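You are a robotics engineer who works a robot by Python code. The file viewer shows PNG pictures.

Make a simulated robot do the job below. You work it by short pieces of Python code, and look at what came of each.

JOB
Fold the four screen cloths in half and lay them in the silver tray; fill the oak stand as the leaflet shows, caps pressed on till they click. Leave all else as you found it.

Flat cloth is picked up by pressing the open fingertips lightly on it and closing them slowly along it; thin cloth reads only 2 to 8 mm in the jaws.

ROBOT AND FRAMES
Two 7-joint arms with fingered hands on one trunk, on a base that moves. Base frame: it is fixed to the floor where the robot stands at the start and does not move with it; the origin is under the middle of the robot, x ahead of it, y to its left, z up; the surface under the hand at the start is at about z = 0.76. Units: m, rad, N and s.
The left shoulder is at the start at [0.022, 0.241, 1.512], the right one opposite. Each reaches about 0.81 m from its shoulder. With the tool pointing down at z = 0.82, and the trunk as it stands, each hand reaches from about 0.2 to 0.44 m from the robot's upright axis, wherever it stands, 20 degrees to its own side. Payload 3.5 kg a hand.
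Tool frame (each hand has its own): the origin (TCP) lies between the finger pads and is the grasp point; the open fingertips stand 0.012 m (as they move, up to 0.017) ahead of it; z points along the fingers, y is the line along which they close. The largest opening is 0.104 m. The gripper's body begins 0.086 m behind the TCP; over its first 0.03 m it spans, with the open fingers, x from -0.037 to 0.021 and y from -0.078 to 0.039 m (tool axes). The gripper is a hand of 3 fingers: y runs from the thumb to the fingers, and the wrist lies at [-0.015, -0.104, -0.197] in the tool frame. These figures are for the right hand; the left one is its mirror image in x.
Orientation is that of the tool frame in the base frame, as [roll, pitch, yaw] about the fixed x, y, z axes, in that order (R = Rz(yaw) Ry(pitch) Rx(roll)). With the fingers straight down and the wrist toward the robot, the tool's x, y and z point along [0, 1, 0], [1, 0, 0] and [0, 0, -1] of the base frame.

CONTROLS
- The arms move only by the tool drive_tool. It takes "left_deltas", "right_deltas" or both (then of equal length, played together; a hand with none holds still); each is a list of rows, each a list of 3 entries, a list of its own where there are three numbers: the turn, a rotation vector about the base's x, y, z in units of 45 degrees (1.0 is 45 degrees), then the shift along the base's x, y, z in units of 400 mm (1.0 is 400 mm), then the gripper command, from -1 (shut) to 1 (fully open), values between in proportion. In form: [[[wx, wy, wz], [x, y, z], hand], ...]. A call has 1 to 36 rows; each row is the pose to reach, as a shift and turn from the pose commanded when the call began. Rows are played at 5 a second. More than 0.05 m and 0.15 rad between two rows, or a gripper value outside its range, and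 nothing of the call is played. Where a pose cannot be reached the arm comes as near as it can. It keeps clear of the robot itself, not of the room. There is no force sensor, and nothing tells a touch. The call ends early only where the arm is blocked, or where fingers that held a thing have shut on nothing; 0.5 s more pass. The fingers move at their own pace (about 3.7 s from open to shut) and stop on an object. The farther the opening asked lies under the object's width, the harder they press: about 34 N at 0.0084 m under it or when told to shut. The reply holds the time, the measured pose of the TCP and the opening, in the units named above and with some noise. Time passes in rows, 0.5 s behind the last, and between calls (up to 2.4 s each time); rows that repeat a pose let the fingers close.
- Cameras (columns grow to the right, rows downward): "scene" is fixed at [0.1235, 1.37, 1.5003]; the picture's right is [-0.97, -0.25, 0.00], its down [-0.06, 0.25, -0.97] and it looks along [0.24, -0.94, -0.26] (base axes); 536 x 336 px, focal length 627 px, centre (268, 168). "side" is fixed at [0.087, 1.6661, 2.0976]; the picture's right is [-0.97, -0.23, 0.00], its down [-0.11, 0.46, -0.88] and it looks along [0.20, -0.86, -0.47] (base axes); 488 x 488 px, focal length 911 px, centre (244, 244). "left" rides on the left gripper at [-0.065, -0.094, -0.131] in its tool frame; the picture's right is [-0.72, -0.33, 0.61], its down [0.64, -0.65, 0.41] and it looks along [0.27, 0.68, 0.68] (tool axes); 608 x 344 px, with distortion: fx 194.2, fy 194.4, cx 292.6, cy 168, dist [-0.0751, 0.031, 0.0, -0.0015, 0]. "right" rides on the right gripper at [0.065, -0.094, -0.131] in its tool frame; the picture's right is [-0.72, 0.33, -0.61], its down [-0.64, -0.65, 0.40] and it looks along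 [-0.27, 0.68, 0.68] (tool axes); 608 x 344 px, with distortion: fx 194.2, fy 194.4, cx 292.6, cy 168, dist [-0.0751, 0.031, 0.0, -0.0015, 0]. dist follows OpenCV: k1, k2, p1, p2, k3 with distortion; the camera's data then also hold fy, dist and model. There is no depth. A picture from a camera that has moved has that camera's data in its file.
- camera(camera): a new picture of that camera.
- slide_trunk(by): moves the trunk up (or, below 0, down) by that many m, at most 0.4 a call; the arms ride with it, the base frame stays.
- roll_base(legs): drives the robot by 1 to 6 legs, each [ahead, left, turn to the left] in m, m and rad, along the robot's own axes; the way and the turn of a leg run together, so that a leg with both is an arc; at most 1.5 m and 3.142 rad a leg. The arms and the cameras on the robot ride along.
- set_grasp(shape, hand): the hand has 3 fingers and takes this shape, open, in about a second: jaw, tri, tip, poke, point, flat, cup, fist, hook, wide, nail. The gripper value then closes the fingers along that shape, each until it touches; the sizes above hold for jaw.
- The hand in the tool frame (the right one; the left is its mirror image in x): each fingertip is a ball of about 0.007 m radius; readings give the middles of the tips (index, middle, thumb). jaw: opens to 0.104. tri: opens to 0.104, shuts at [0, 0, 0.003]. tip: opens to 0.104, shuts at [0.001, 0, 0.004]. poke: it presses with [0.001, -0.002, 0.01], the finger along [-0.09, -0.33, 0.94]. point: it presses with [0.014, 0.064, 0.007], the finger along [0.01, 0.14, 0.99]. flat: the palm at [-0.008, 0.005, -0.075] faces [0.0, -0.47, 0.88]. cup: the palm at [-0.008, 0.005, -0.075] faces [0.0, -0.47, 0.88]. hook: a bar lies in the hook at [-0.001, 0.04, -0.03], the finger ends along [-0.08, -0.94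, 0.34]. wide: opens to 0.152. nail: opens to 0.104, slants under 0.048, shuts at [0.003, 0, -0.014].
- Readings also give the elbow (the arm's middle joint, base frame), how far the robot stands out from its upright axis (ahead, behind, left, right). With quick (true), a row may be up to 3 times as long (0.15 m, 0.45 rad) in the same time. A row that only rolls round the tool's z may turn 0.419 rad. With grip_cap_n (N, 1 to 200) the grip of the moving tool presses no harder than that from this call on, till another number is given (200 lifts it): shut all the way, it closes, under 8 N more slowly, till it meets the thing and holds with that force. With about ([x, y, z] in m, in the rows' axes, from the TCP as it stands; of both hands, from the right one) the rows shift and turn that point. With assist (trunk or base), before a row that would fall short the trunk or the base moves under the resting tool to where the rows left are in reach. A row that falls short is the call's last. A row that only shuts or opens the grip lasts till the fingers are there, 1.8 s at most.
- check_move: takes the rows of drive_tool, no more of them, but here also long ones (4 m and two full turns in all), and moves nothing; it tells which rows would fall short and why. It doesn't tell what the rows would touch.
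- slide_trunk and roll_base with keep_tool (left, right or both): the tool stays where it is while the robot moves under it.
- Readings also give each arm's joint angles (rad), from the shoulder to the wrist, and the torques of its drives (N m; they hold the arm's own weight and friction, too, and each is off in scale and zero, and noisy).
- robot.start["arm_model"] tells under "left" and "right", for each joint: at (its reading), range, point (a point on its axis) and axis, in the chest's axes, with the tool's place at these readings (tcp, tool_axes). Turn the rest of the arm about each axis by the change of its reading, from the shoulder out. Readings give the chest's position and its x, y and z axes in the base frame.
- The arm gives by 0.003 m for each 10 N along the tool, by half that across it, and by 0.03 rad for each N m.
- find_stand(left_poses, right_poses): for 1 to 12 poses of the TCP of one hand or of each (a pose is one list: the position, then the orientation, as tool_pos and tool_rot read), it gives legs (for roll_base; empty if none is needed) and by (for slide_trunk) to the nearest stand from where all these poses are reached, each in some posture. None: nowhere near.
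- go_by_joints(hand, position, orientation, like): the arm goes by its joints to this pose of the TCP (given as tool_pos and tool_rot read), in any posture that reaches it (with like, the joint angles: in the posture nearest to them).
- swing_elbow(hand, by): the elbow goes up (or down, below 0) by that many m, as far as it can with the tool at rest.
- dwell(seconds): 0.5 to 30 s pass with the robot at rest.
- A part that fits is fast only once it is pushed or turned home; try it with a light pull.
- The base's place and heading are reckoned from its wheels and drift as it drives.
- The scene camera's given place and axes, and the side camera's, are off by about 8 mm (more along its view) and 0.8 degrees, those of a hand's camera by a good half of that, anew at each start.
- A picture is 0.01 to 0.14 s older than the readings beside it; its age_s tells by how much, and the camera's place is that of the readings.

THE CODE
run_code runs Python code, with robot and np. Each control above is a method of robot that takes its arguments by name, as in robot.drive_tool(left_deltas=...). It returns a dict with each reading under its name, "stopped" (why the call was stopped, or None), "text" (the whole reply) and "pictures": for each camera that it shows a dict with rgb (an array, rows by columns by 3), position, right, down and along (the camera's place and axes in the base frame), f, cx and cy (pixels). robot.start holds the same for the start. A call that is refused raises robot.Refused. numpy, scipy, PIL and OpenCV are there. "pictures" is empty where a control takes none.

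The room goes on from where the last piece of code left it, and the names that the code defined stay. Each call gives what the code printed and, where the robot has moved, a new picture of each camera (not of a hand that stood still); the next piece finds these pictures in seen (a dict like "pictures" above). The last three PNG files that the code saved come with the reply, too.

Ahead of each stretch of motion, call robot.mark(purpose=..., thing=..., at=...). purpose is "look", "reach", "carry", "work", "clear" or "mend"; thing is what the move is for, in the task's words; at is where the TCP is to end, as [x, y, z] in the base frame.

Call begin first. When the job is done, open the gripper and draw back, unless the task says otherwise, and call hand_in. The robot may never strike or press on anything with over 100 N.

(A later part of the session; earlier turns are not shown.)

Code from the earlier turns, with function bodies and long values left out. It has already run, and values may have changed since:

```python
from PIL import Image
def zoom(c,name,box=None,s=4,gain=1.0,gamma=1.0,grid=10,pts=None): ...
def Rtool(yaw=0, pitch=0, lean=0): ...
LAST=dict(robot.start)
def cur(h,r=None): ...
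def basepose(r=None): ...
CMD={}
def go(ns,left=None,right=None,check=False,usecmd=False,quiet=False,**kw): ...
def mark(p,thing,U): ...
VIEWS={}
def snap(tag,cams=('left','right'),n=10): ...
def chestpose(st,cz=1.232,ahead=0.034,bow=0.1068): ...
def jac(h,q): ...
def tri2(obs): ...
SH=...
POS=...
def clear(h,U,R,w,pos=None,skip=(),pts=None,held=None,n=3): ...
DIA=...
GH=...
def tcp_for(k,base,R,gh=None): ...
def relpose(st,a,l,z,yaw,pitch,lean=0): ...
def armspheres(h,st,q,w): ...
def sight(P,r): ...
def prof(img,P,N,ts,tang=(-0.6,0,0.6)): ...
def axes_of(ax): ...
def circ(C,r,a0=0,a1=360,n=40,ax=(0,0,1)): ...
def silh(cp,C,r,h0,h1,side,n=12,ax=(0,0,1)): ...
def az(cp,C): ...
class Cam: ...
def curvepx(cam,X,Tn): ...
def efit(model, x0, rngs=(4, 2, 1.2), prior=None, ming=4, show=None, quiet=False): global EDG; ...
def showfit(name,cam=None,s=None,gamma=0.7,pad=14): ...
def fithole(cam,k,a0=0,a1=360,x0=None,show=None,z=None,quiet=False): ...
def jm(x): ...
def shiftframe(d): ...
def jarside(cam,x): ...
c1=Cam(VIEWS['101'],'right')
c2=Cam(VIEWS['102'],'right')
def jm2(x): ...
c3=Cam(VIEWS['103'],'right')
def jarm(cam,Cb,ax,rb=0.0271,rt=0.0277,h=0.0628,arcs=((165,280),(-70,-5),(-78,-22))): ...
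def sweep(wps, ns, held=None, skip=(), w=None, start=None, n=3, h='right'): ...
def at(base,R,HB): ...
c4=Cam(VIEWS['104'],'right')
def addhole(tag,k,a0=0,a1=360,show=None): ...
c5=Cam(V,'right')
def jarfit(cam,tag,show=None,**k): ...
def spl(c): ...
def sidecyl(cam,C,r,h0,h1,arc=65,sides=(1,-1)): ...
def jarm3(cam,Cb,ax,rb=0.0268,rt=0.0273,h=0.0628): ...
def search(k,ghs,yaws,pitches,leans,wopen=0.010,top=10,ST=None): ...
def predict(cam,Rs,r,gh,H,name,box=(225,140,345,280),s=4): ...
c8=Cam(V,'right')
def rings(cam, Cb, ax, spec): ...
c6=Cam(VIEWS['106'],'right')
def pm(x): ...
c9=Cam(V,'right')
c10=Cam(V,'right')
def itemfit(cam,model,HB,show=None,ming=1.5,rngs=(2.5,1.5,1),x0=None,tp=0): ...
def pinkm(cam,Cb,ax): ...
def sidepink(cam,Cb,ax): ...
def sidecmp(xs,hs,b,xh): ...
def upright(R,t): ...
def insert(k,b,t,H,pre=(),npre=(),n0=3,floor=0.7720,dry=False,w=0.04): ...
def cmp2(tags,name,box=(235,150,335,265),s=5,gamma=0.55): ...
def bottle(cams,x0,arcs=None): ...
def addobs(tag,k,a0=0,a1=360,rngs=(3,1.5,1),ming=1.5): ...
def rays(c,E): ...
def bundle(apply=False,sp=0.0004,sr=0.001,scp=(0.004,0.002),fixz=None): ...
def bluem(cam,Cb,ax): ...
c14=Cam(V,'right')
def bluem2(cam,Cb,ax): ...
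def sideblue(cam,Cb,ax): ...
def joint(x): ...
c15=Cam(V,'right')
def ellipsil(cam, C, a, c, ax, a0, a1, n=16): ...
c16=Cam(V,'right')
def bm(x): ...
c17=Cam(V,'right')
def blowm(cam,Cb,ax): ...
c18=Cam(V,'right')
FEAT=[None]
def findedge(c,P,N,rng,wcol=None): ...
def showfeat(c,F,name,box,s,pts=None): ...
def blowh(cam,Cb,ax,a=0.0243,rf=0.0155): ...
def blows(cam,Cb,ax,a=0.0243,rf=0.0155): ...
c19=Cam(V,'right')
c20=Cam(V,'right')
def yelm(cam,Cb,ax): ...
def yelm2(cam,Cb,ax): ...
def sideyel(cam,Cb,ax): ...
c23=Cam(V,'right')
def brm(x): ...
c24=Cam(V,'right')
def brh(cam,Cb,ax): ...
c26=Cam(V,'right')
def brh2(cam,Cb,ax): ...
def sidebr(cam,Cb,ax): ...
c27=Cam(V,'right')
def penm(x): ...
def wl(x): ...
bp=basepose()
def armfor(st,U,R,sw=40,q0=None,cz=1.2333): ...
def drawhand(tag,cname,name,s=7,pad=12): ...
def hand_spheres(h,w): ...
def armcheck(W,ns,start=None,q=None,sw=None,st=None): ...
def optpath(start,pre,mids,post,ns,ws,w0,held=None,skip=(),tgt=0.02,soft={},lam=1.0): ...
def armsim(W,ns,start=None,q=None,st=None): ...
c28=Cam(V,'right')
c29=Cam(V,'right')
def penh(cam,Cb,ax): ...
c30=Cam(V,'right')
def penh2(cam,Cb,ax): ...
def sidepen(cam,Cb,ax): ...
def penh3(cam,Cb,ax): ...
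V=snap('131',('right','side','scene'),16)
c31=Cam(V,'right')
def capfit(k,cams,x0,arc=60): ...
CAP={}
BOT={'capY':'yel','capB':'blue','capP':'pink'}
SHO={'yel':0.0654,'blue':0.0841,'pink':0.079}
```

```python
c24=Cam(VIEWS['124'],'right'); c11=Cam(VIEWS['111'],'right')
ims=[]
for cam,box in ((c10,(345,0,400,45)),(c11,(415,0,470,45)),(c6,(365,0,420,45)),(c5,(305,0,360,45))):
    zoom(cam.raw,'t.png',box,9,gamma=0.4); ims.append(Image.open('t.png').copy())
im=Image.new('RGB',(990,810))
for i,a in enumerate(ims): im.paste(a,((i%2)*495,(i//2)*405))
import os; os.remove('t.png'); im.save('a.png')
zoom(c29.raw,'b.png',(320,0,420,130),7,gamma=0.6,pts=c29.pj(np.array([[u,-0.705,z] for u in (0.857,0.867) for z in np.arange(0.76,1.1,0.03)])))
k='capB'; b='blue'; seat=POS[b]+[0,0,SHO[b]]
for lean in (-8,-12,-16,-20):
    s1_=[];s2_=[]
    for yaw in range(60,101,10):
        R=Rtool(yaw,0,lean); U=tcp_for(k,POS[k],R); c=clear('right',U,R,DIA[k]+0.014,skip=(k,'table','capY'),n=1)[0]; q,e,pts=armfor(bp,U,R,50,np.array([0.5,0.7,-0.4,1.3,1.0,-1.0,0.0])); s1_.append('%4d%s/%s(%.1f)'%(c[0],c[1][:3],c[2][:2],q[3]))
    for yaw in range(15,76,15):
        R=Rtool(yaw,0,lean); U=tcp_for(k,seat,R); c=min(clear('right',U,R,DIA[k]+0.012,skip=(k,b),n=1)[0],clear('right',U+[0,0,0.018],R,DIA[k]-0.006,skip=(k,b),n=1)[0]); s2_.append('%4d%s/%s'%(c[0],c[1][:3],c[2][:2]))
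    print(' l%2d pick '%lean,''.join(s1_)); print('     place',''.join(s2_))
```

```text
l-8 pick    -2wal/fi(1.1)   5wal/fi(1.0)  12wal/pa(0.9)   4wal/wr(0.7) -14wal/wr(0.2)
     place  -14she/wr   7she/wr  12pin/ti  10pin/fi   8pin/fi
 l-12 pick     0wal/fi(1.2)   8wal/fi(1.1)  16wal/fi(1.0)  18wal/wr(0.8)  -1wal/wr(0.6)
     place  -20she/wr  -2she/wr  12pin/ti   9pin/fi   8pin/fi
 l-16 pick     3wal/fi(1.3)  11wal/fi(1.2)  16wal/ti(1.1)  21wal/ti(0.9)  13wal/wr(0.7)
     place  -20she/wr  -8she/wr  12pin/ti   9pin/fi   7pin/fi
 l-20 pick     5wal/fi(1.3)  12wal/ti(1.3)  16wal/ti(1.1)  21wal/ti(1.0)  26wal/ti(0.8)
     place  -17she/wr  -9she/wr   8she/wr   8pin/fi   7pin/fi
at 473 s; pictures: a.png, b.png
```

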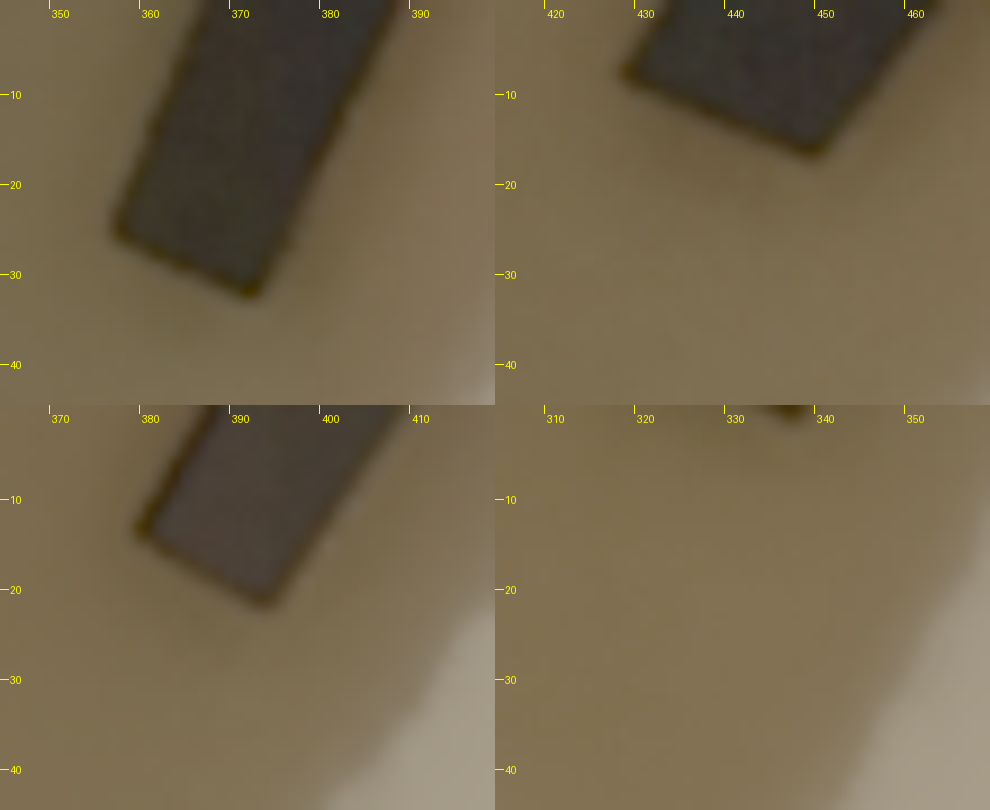

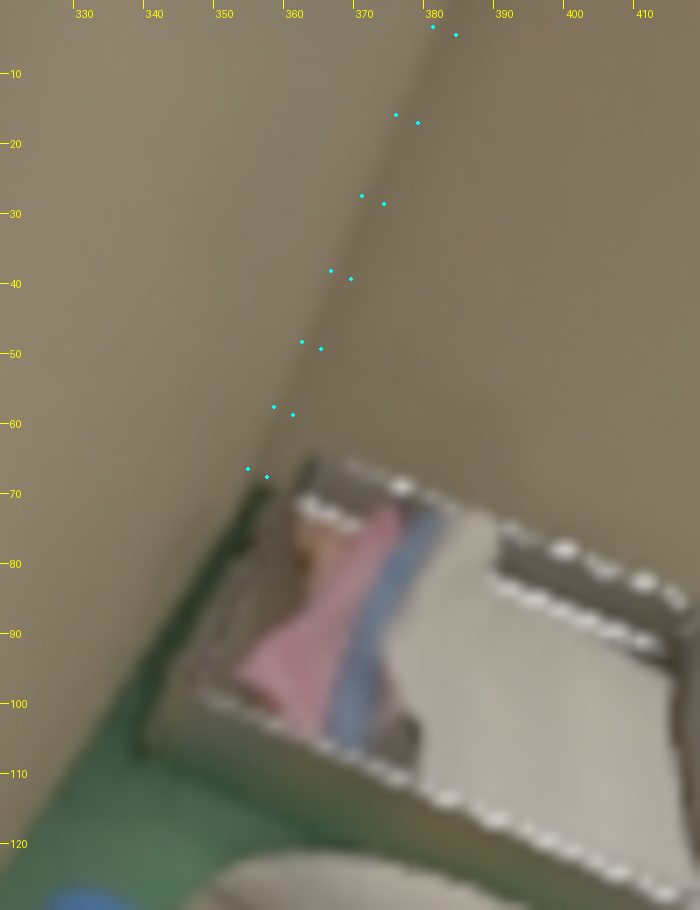

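```python
print(tri2([(c10.c(),(357.3,25.3),0),(c11.c(),(428.5,7.5),0),(c6.c(),(380,13.5),0)]),tri2([(c10.c(),(373,32.5),0),(c11.c(),(450,17),0),(c6.c(),(394.3,22),0)]))
GH['capY']=0.012
for yw in (-70,-66,-62,-58):
    R=Rtool(yw,0,2); print(yw,clear('right',tcp_for('capY',POS['capY'],R),R,0.036,skip=('capY',),n=4))
Rc=Rtool(-64,0,2); Ug=tcp_for('capY',POS['capY'],Rc); p,R=cur('right')
nsP=[3,3,4,3]
Wp=optpath((p,R),[(p+[0.001,-0.007,0.04],R,0.040)],[(0.765,-0.225,0.885,-42,16)],[(Ug+[-0.002,-0.002,0.05],Rtool(-62,0,3),0.037),(Ug+[0,0,0.014],Rc,0.036)],nsP,[0.038],0.040,soft={'pen':0.012,'wall':0.014,'capY':0.006},tgt=0.02)
armsim(Wp,nsP)
```

```text
(array([0.8612, 0.0383, 0.9809]), [np.float64(0.0002), np.float64(0.0003), np.float64(0.0003)]) (array([0.8604, 0.0196, 0.9809]), [np.float64(0.0001), np.float64(0.0003), np.float64(0.0002)])
-70 [(4, 'table', 'tip'), (11, 'capB', 'finger'), (12, 'wall', 'cam'), (27, 'stand', 'thumb')]
-66 [(4, 'table', 'tip'), (11, 'capB', 'finger'), (20, 'wall', 'cam'), (25, 'stand', 'thumb')]
-62 [(4, 'table', 'tip'), (10, 'capB', 'finger'), (18, 'wall', 'finger'), (22, 'stand', 'thumb')]
-58 [(4, 'table', 'tip'), (9, 'capB', 'finger'), (15, 'wall', 'finger'), (20, 'brush', 'wrist')]
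[(0.757, -0.228, 0.908, -42, 16)]
dp 0.034 dw 0.13 [(7, 'pen', 'tip', 1), (9, 'capY', 'tip', 13), (18, 'capB', 'finger', 13), (18, 'table', 'tip', 13), (19, 'brush', 'tip', 5), (19, 'wall', 'finger', 12), (21, 'stand', 'tip', 1)]
armsim [(0.05, 'blow', 13), (0.069, 'shelf', 10), (0.073, 'brush', 13)] sw [87, 89, 92, 90, 78, 68, 61, 55, 51, 50, 49, 49, 49] q [ 0.67  0.51 -0.67  1.33  0.09 -1.71  1.84] elbow [ 0.524 -0.265  1.014]
at 473 s; pictures: none, as the robot has not moved
```

```python
mark('clear','purple pen',Wp[0][0])
r=go([1],right=[(p,R,0.040)],quiet=True)
mark('reach','yellow cap',Ug)
r=go(nsP,right=Wp)
V=snap('132',('right','side','scene'),16); c32=Cam(V,'right')
CR={'capY':(0.0100,0.0110),'capB':(0.0120,0.0129),'capP':(0.0152,0.0160)}
x=efit(lambda x:rings(c32,[x[0],x[1],0.76],(0,0,1),[('c',0.0192,x[2],0,360),('c',0,0.011,-70,0)]),[*POS['capY'][:2],0.01],rngs=(3,1.5,1),ming=1.5); showfit('a.png',pad=35,gamma=0.55)
```

```text
t 477.6 stopped None base [1.9600e-01 1.7000e-02 1.8922e+01] chest z 1.2332 out [0.58, 0.24, 0.55, 0.45]
  right [ 0.805  -0.1734  0.7892] z-axis [ 0.034  0.017 -0.999] y-axis [ 0.439 -0.899 -0.   ] w 0.0366 elbow [ 0.521 -0.264  1.01 ] q [ 0.64  0.51 -0.64  1.35  0.06 -1.71  1.83] 
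     tips [[0.006, 0.025, 0.0039], [-0.0106, 0.025, 0.0043], [-0.0001, -0.0274, 0.0031]] tau [11.5, 3.25, 3.92, 4.39, -0.63, -0.01, 0.13]
fit [ 0.803  -0.173   0.0107] | n,mean,sd [(44, 0.02, 0.41), (8, -0.2, 0.14)]
at 478 s; pictures: scene, right, side, a.png
```

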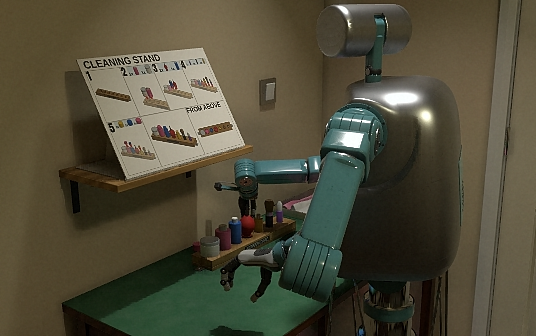

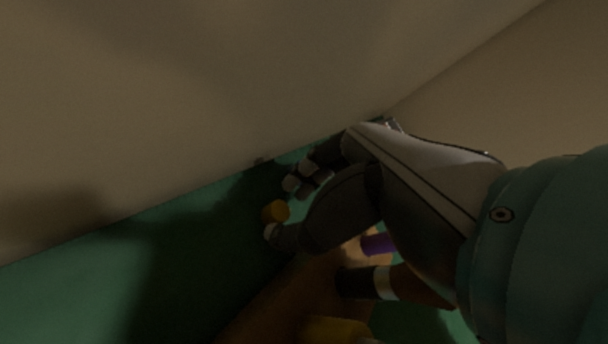

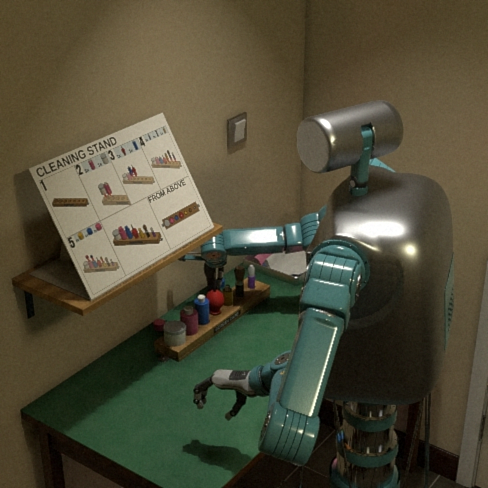

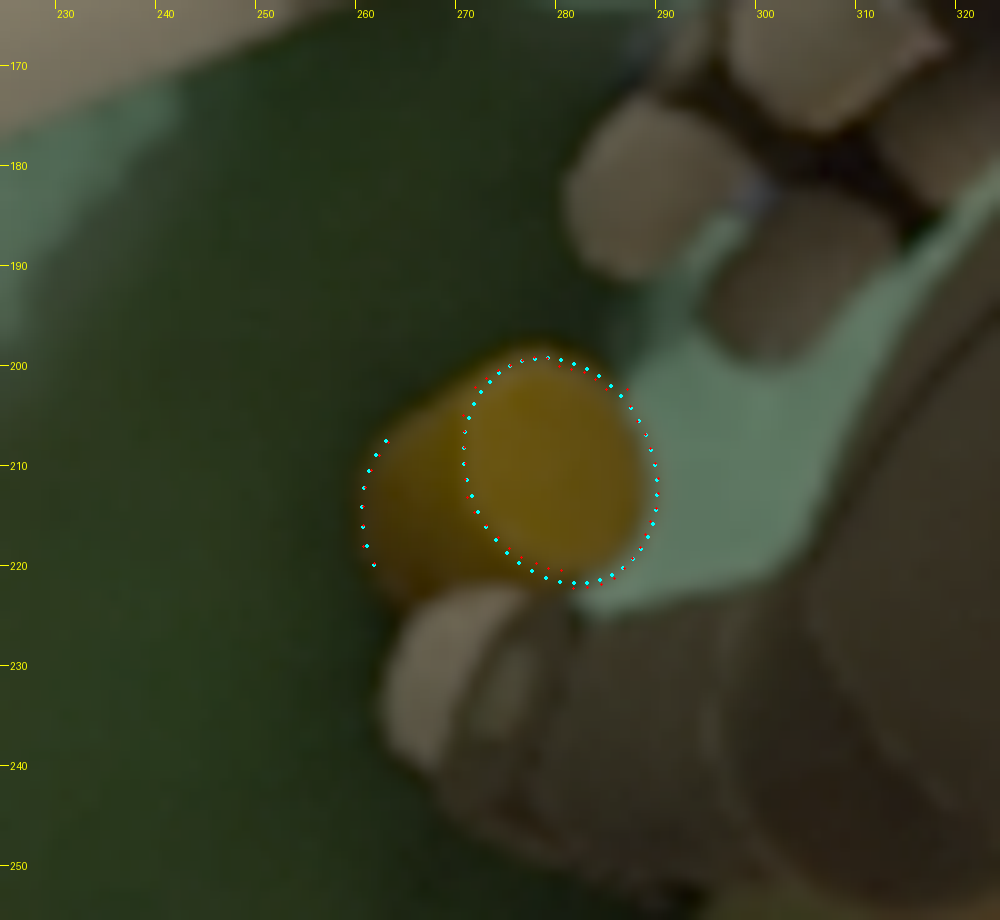

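```python
POS['capY'][:2]=(0.8029,-0.173); Ug=tcp_for('capY',POS['capY'],Rc)
r=go([2,1],right=[(Ug,Rc,0.034),(Ug,Rc,0.0)],grip_cap_n=15)
V=snap('133',('right',),24); c33=Cam(V,'right')
zoom(V['right'],'a.png',(245,165,325,250),11,gamma=0.5,pts=c33.pj(np.vstack([circ(POS['capY']+[0,0,0.0192],0.0105,n=30)[0],circ(POS['capY'],0.011,n=30)[0]])))
```

```text
t 480.1 stopped None base [1.9600e-01 1.7000e-02 1.8922e+01] chest z 1.233 out [0.58, 0.24, 0.55, 0.45]
  right [ 0.8051 -0.1738  0.7761] z-axis [ 0.028  0.012 -1.   ] y-axis [ 0.439 -0.899  0.002] w 0.0155 elbow [ 0.522 -0.262  1.01 ] q [ 0.65  0.51 -0.67  1.3   0.08 -1.67  1.85] 
     tips [[0.0052, 0.0142, 0.0041], [-0.0112, 0.0128, 0.003], [-0.0003, -0.0161, 0.0037]] tau [12.1, 3.21, 3.95, 4.18, -0.58, -0.09, 0.07]
at 480 s; pictures: scene, right, side, a.png
```

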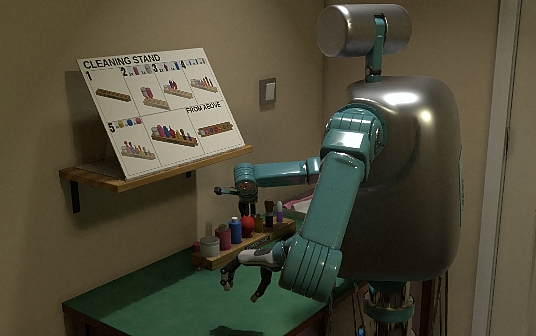

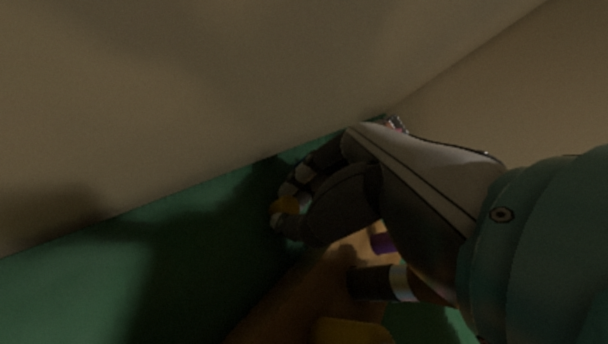

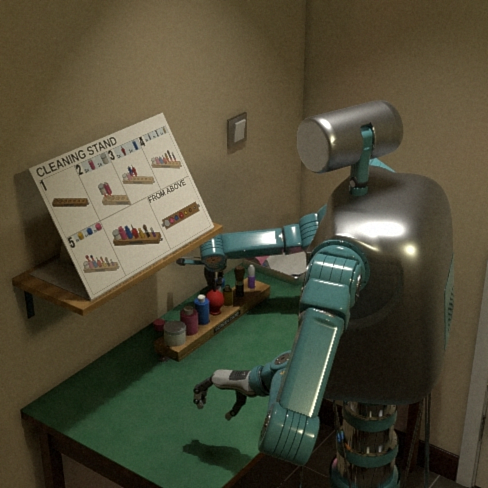

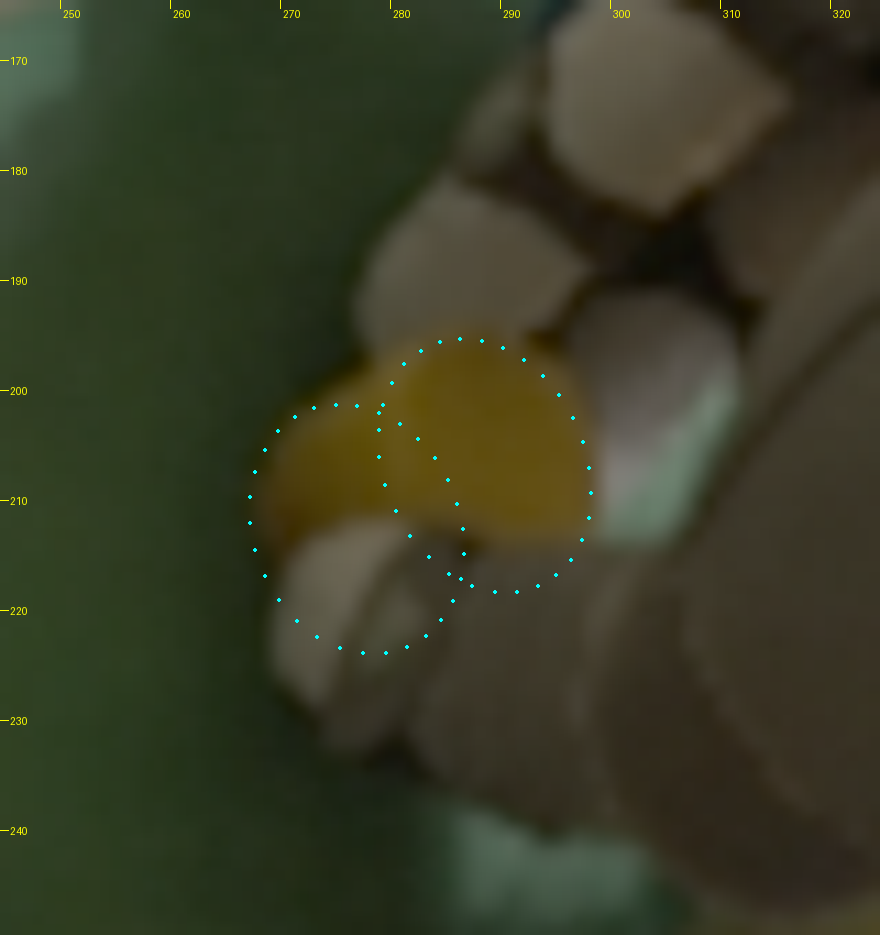

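```python
p,R=cur('right'); CB=R.T@(POS['capY']-p); Rc2=Rtool(-4,0,2)
NT={'yel':0.8487,'blue':0.868,'pink':0.8617}
nsP=[3,4,4]
Wp=optpath((p,R),[(p+[-0.001,0.002,0.04],Rtool(-60,0,2),0.015)],[(0.775,-0.142,0.878,-30,2)],[(at((0.7175,-0.1305,NT['yel']+0.019),Rc2,CB),Rc2,0.015)],nsP,[0.015],0.015,held=('capY',CB),soft={'wall':0.018,'table':0.008,'yel':0.016},tgt=0.022)
armsim(Wp,nsP)
```

```text
[(0.765, -0.152, 0.868, -31, 2)]
dp 0.019 dw 0.15 [(7, 'table', 'held', 1), (15, 'yel', 'held', 9), (21, 'wall', 'finger', 2), (22, 'brush', 'held', 9), (22, 'capB', 'finger', 1), (27, 'stand', 'thumb', 1), (31, 'blow', 'held', 11)]
armsim [(0.044, 'blow', 1), (0.066, 'shelf', 5), (0.069, 'brush', 1)] sw [48, 49, 49, 51, 53, 56, 58, 61, 64, 66, 67] q [ 0.48  0.98 -0.69  2.14  0.38 -1.44  1.27] elbow [ 0.486 -0.392  1.068]
at 480 s; pictures: none, as the robot has not moved
```

```python
nsP=[3,4,5]
Wp=optpath((p,R),[(p+[-0.001,0.002,0.04],Rtool(-59,0,2),0.015)],[(0.77,-0.148,0.875,-33,2)],[(at((0.7175,-0.1305,NT['yel']+0.019),Rc2,CB),Rc2,0.015)],nsP,[0.015],0.015,held=('capY',CB),soft={'wall':0.018,'table':0.008,'yel':0.018},tgt=0.022)
mark('carry','yellow cap to the yellow bottle',at(POS['yel']+[0,0,SHO['yel']],Rc2,CB))
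r=go(nsP,right=[(w[0],w[1],0.0) for w in Wp])
V=snap('134',('right','side','scene'),30); c34=Cam(V,'right'); s34=Cam(V,'side'); sc34=Cam(V,'scene')
p,R=cur('right'); b0=p+R@CB; print(b0)
P_=np.vstack([circ(b0+[0,0,0.0192],0.0105,n=24)[0],circ(b0,0.011,n=24)[0],circ([*POS['yel'][:2],NT['yel']],0.0068,n=16)[0]])
zoom(V['right'],'a.png',(230,175,315,250),11,gamma=0.55,pts=c34.pj(P_))
zoom(V['side'],'b.png',(207,255,247,305),16,gamma=0.55,pts=s34.pj(P_[::2]))
zoom(V['scene'],'c.png',(237,187,277,232),16,gamma=0.55,pts=sc34.pj(P_[::2]))
```

```text
[(0.769, -0.153, 0.871, -34, 2)]
dp 0.020 dw 0.14 [(7, 'table', 'held', 1), (17, 'yel', 'held', 10), (20, 'wall', 'finger', 3), (22, 'brush', 'tip', 10), (22, 'capB', 'finger', 1), (27, 'stand', 'thumb', 1), (31, 'blow', 'held', 12)]
t 482.8 stopped None base [1.9600e-01 1.7000e-02 1.8922e+01] chest z 1.2331 out [0.5, 0.24, 0.55, 0.56]
  right [ 0.7192 -0.1286  0.8834] z-axis [ 0.004  0.035 -0.999] y-axis [ 0.998 -0.07   0.002] w 0.0124 elbow [ 0.485 -0.392  1.068] q [ 0.45  0.98 -0.67  2.15  0.37 -1.44  1.27] 
     tips [[0.0058, 0.0128, 0.004], [-0.0109, 0.0122, 0.0028], [-0.0003, -0.0161, 0.0037]] tau [7.75, 6.01, 6.21, 3.3, -0.43, 0.35, 0.03]
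[ 0.71746246 -0.12995982  0.86729233]
at 483 s; pictures: scene, right, side, a.png, b.png, c.png
```

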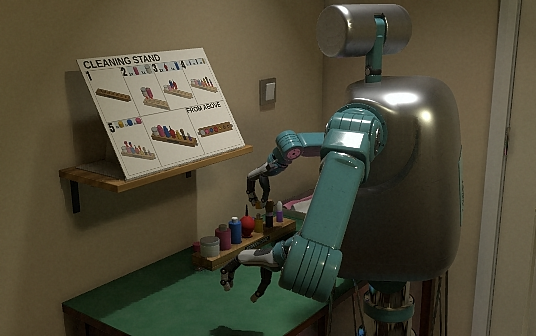

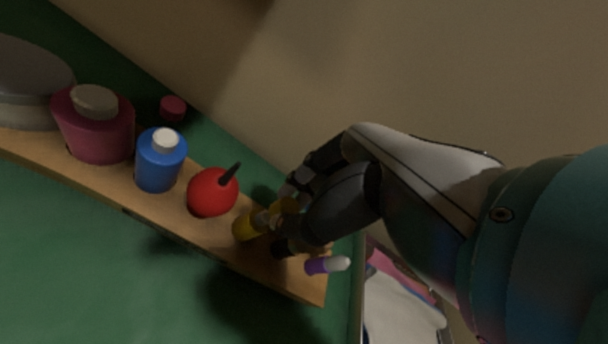

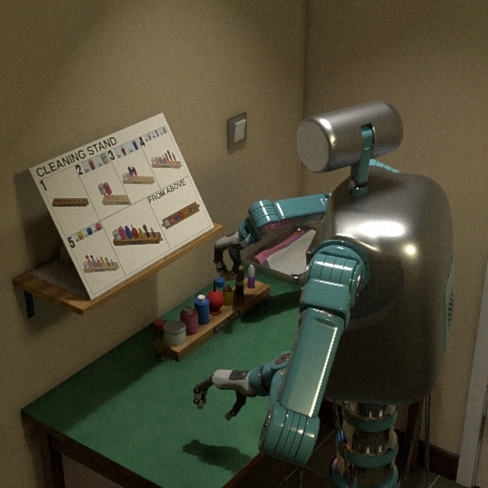

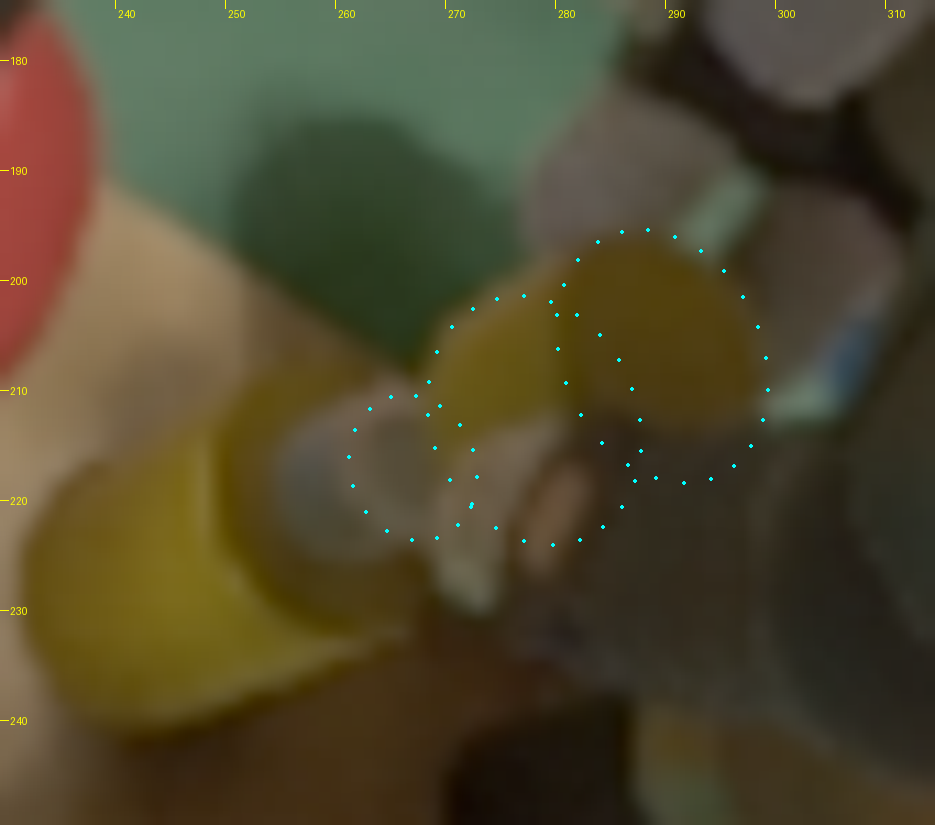

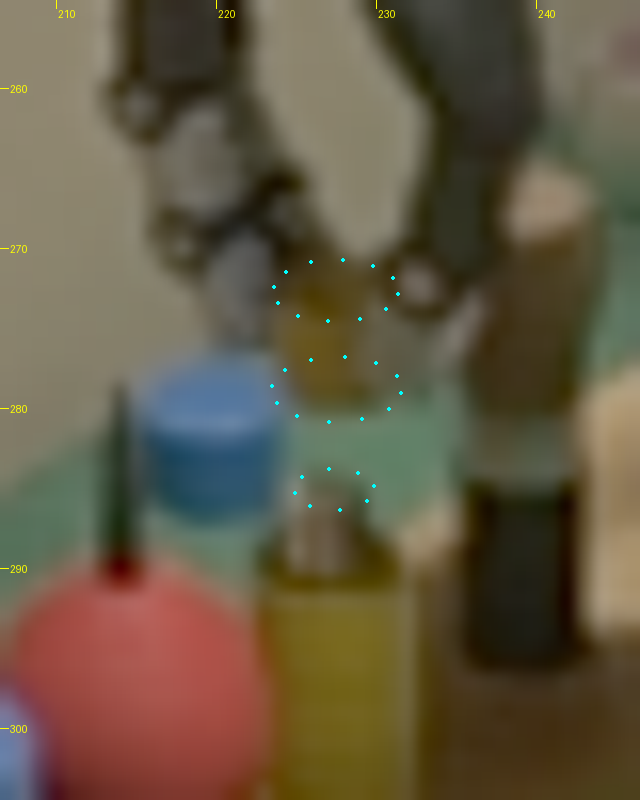

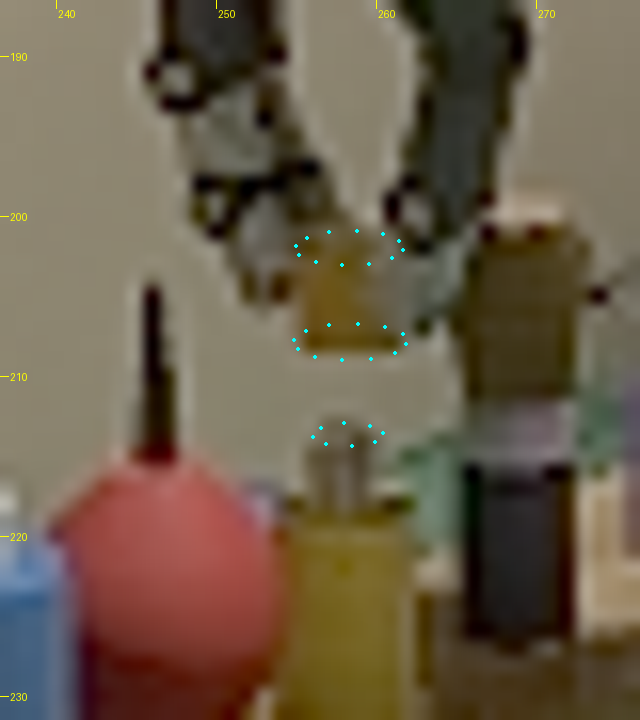

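```python
YEL=('yel',lambda I:255*((I[...,0]+I[...,1])/2-I[...,2])/(I.sum(-1)/3+8)/3)
FEAT[0]=YEL
zt=0.7712
def ybot(cam,x): return rings(cam,[x[0],x[1],zt],(0,0,1),[('s',0.014,0.026,0.06,-1),('s',0.014,0.026,0.06,1)])
def yneck(cam,x): return rings(cam,[x[0],x[1],zt],(0,0,1),[('c',0.0662,0.0070,-80,80),('s',0.007,0.067,0.074,-1),('s',0.007,0.067,0.072,1)])
xa=efit(lambda x:yneck(c34,x),[0.717,-0.1275],rngs=(2,1.5,1),ming=1); showfeat(c34.raw,YEL,'a.png',(230,185,310,250),11,pts=np.vstack([p for c,e,p in EDG]))
FEAT[0]=None
xb=efit(lambda x:ybot(c34,x)+rings(c34,[x[0],x[1],zt],(0,0,1),[('c',0.0654,0.0136,-80,60),('c',0.0782,0.0066,-150,-20)]),[0.717,-0.1275],rngs=(2,1.5,1),ming=1.5,show='b.png')
for tg in ('126','127','130','131'):
    cam=Cam(VIEWS[tg],'right'); efit(lambda x:ybot(cam,x)+rings(cam,[x[0],x[1],zt],(0,0,1),[('c',0.0654,0.0136,-90,90),('c',0.0782,0.0066,0,360)]),[0.717,-0.1275],rngs=(2,1.5,1),ming=1.5)
for nm in ('side','scene'):
    cam=Cam(VIEWS['131'],nm); e=cam.pos()[:2]-POS['yel'][:2]; e/=np.linalg.norm(e); n=np.array([-e[1],e[0]])
    x=efit(lambda x:rings(cam,[0.7169+n[0]*x[0],-0.1283+n[1]*x[0],zt],(0,0,1),[('s',x[1],0.03,0.06,-1),('s',x[1],0.03,0.06,1),('c',x[2],0.0064,90,270)]),[0,0.0136,0.078],rngs=(1.5,1,1),ming=2); print(nm,n.round(2))
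```

```text
fit [ 0.7165 -0.1263] | n,mean,sd [(20, -0.03, 0.16), (10, -0.5, 0.02), (10, 0.65, 0.03)]
fit [ 0.7166 -0.1267] | n,mean,sd [(6, 0.11, 0.24), (10, 0.22, 0.22), (16, 0.02, 0.48), (13, 0.21, 0.21)]
fit [ 0.7163 -0.1283] | n,mean,sd [(9, 0.15, 0.35), (6, 0.23, 0.35), (22, -0.09, 0.13), (43, -0.13, 0.13)]
fit [ 0.7162 -0.1284] | n,mean,sd [(8, -0.24, 0.22), (9, -0.09, 0.45), (22, -0.26, 0.27), (43, -0.04, 0.25)]
fit [ 0.7163 -0.129 ] | n,mean,sd [(8, -0.12, 0.07), (10, 0.24, 0.3), (22, -0.31, 0.29), (43, 0.09, 0.17)]
fit [ 0.7161 -0.129 ] | n,mean,sd [(9, 0.08, 0.12), (10, -0.09, 0.1), (22, -0.3, 0.3), (45, 0.14, 0.22)]
fit [-0.0004  0.0139  0.0773] | n,mean,sd [(10, 0.16, 0.49), (10, 0.05, 0.12), (22, 0.07, 0.06)]
side [-0.8 -0.6]
fit [-0.0005  0.0138  0.0781] | n,mean,sd [(10, -0.01, 0.55), (10, -0.02, 0.08), (22, -0.03, 0.26)]
scene [-0.78 -0.62]
at 483 s; pictures: a.png, b.png
```

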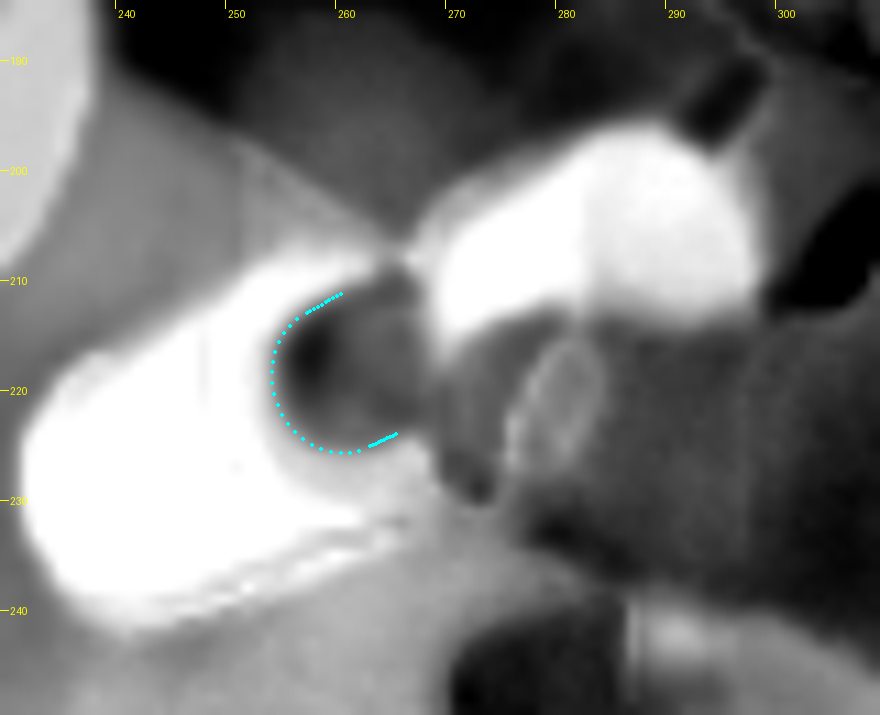

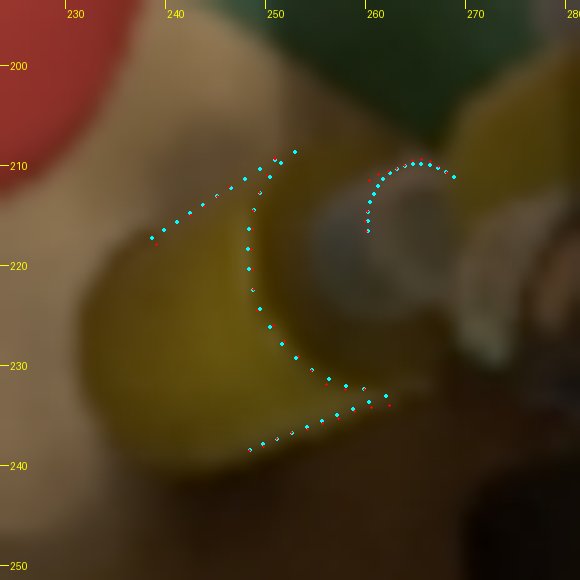

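```python
def capm(cam,Cb,ax,k='capY',arcs=((150,285),(-80,-15))):
    rt,rb=CR[k]; return rings(cam,Cb,ax,[('c',0.0192,rt+0.0005,*arcs[0]),('c',0.0005,rb,*arcs[1]),('s',rb,0.002,0.016,-1)])
def capm2(cam,Cb,ax,k='capY'):
    rt,rb=CR[k]; return rings(cam,Cb,ax,[('c',0.0192,rt+0.0005,110,265),('c',0.0005,rb,-80,-5),('s',rb,0.002,0.016,-1),('c',0.0192,rt,-75,-15)])
for F in (None,YEL):
    FEAT[0]=F
    for cam in (c32,c33,c34):
        p,R=cur('right',cam.raw['read']); b0=POS['capY'] if cam is c32 else p+R@CB
        x=efit(lambda x:capm2(cam,[x[0],x[1],b0[2]],[x[2],x[3],1]),[b0[0],b0[1],0,0],rngs=(2,1.5,1),ming=1,quiet=True,prior=lambda x:4*x[2:])
        print(F and F[0],'bottom',((x[:2]-b0[:2])*1000).round(1),'top',((x[:2]+0.0192*x[2:]-b0[:2])*1000).round(1))
    showfit('a.png' if F is None else 'b.png',gamma=0.55)
FEAT[0]=None
cams=[Cam(VIEWS[t],'right') for t in ('126','127','130','131')]
def m(x):
    C=[x[0],x[1],x[2]]; out=[]
    for cam in cams: out+=rings(cam,C,(0,0,1),[('c',0.0654,0.0134,-90,90),('c',0.0782,0.0066,0,360)])
    return out+rings(c34,C,(0,0,1),[('s',0.014,0.026,0.06,-1),('s',0.014,0.026,0.06,1),('c',0.0654,0.0136,-80,60),('c',0.0782,0.0066,-150,-20),('c',0.0662,0.0068,-80,80)])
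x=efit(m,[0.717,-0.1278,0.770],rngs=(2,1.5,1),ming=1.5)
for c in ('h4','h5'): print(c,fithole(c34,c,60,200,quiet=True).round(4))
```

```text
None bottom [-0.1 -0.1] top [0.3 0.4]
None bottom [-0.8 -2. ] top [ 0.5 -1.3]
None bottom [ 0.2 -0. ] top [0.  0.8]
yel bottom [1.5 1.8] top [ 2.1 -1.8]
yel bottom [ 1.2 -1.4] top [ 0.1 -0.8]
yel bottom [-3.  -0.3] top [ 0.8 -0.7]
fit [ 0.7174 -0.128   0.769 ] | n,mean,sd [(22, 0.07, 0.15), (43, 0.02, 0.33), (22, 0.06, 0.26), (43, 0.1, 0.35), (22, 0.32, 0.29), (43, 0.27, 0.26), (22, 0.24, 0.32), (45, 0.31, 0.25), (7, -0.49, 0.4), (10, -0.13, 0.19), (15, 0.14, 0.47), (11, 0.7, 0.29), (20, -0.23, 0.48)]
h4 [ 0.7203 -0.0716  0.0212]
h5 [ 0.7161 -0.1252  0.0146]
at 483 s; pictures: a.png, b.png
```

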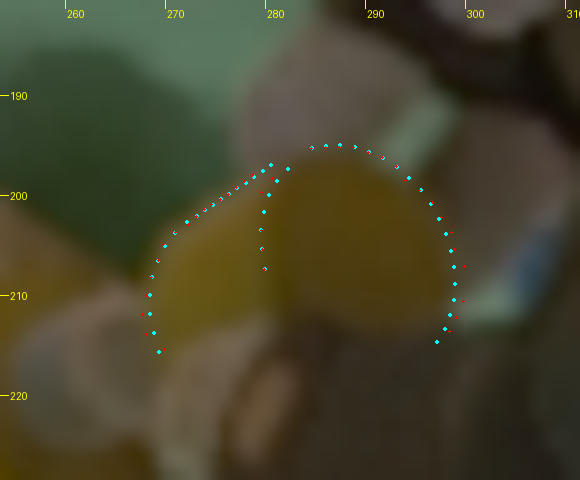

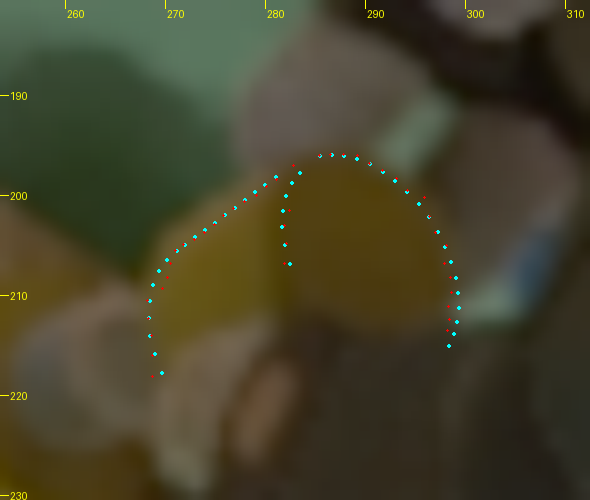

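```python
p,R=cur('right'); b0=p+R@CB; d=np.array([0.0,0.003,0])
mark('work','yellow cap onto the yellow bottle',p+d+[0,0,0.8365-b0[2]])
r=go([2,1,3],right=[(p+d+[0,0,0.855-b0[2]],R,0),(p+d+[0,0,0.851-b0[2]],R,0),(p+d+[0,0,0.841-b0[2]],R,0)])
print('cmd-meas',((CMD['right'][0]-cur('right')[0])*1000).round(1))
V=snap('135',('right','side','scene'),24); c35=Cam(V,'right')
cmp2(('134','135'),'a.png',box=(235,175,315,250),s=6)
def fixedpair(V,name,U,half=20,s=12):
    ims=[]
    for nm in ('side','scene'):
        cam=Cam(V,nm); u,v=cam.pj(U)[0].round().astype(int); zoom(V[nm],'t.png',(u-half,v-half-4,u+half,v+half),s,gamma=0.55); ims.append(Image.open('t.png').copy())
    im=Image.new('RGB',(sum(a.width for a in ims),ims[0].height)); x=0
    for a in ims: im.paste(a,(x,0)); x+=a.width
    os.remove('t.png'); im.save(name)
fixedpair(V,'b.png',[0.717,-0.127,0.84])
```

```text
t 484.3 stopped None base [1.9600e-01 1.7000e-02 1.8922e+01] chest z 1.2331 out [0.5, 0.24, 0.55, 0.55]
  right [ 0.7194 -0.1259  0.8574] z-axis [ 0.004  0.035 -0.999] y-axis [ 0.997 -0.073  0.002] w 0.0124 elbow [ 0.48  -0.386  1.057] q [ 0.42  0.95 -0.7   2.1   0.31 -1.38  1.28] 
     tips [[0.0058, 0.0128, 0.004], [-0.0109, 0.0122, 0.0028], [-0.0003, -0.0161, 0.0037]] tau [7.51, 5.05, 5.5, 3.3, -0.58, 0.35, 0.07]
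cmd-meas [-0.2  0.3 -0.3]
at 484 s; pictures: scene, right, side, a.png, b.png
```

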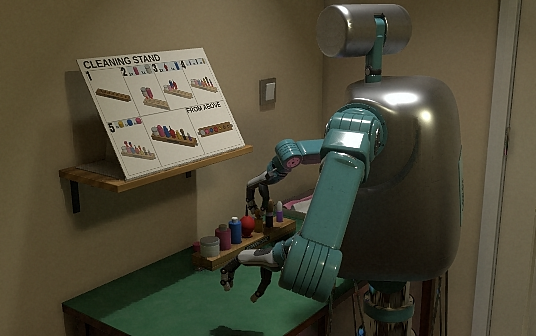

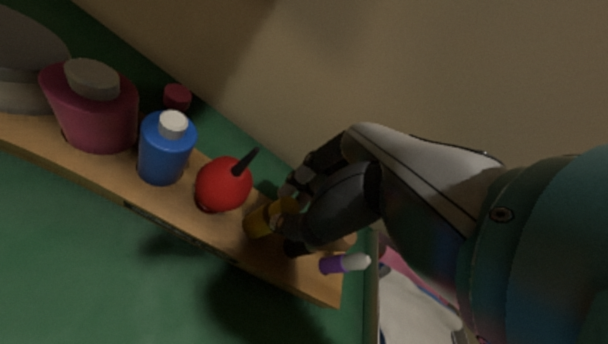

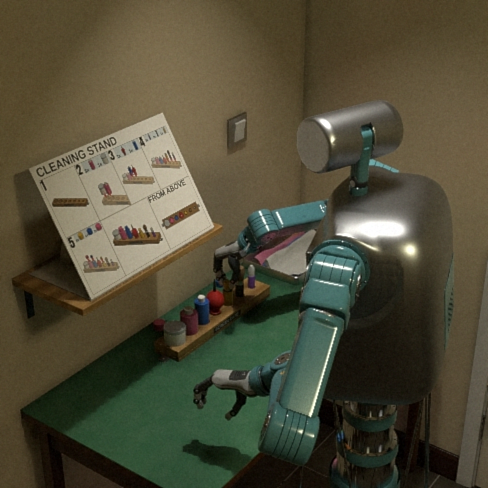

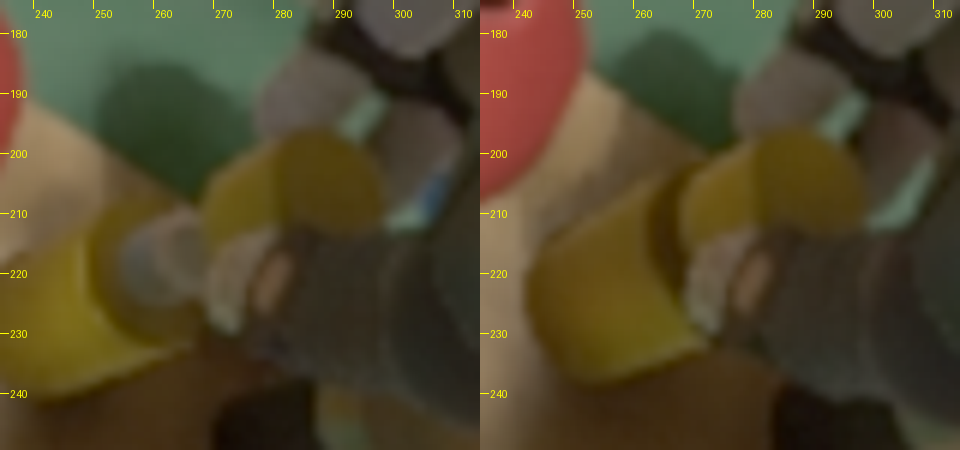

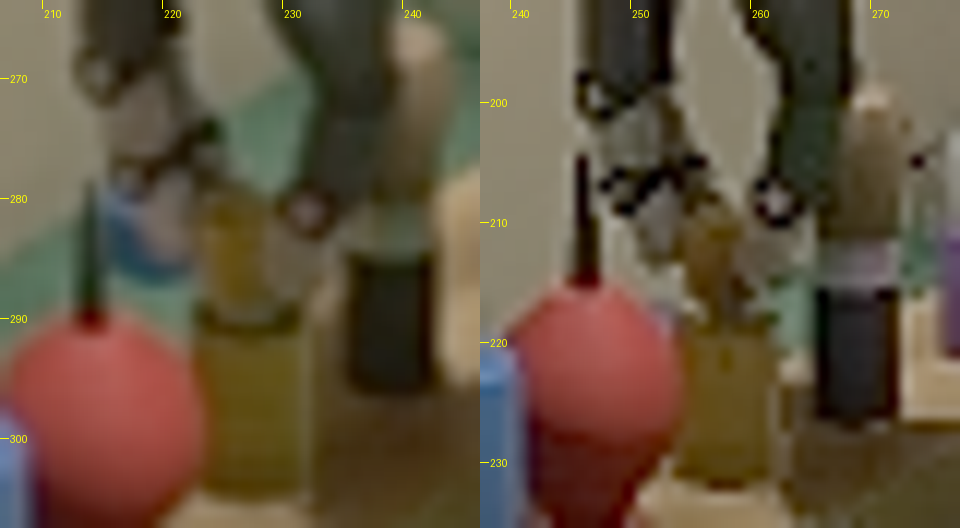

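```python
def force(rd0,rd1=None):
    rd1=rd1 or LAST; q=np.array(rd1['right_joint angles']); J,_,_=jac('right',q); dt=np.array(rd1['right_joint torques'])-np.array(rd0['right_joint torques'])
    F=np.linalg.lstsq(J[:3].T,dt,rcond=None)[0]; o,Rb=chestpose(basepose()); return (Rb@F).round(1)
rd0=dict(LAST); pc,Rcm=CMD['right']
r=go([3,1],right=[(pc+[0,0,-0.0085],Rcm,0),(pc+[0,0,-0.0085],Rcm,0)],usecmd=True)
print('cmd-meas',((CMD['right'][0]-cur('right')[0])*1000).round(1),'force',force(rd0)); print(r['text'][-400:])
V=snap('136',('right','side','scene'),24); c36=Cam(V,'right')
cmp2(('135','136'),'a.png',box=(235,175,315,250),s=6); fixedpair(V,'b.png',[0.717,-0.127,0.84])
```

```text
t 485.4 stopped None base [1.9600e-01 1.7000e-02 1.8922e+01] chest z 1.2331 out [0.5, 0.24, 0.55, 0.55]
  right [ 0.7203 -0.1257  0.8511] z-axis [ 0.006  0.037 -0.999] y-axis [ 0.997 -0.073  0.004] w 0.0139 elbow [ 0.478 -0.385  1.054] q [ 0.41  0.94 -0.7   2.08  0.3  -1.36  1.28] 
     tips [[0.0059, 0.0117, 0.0041], [-0.0109, 0.0122, 0.0028], [-0.001, -0.0158, 0.0025]] tau [6.01, 4.81, 4.09, 2.32, -0.19, 0.11, 0.04]
cmd-meas [-1.1  0.2 -2.5] force [ 0.3  0.  -4.4]
81, 4.09, 2.32, -0.19, 0.11, 0.04]
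right_elbow: [0.311, -0.526, 1.054]
right joints allow a turn about the tool's z of: [0.873, -4.014]
trunk travel left (down, up): [-0.327, 0.427]
robot x, y, heading: [0.1847, -0.0515, -0.021]
stands out: [0.5, 0.24, 0.55, 0.55]
chest position: [0.2217, -0.0502, 1.2331]
chest axes: [[0.9941, -0.019, -0.1064], [0.0191, 0.9998, -0.0001], [0.1063, -0.0019, 0.9943]]
at 485 s; pictures: scene, right, side, a.png, b.png
```

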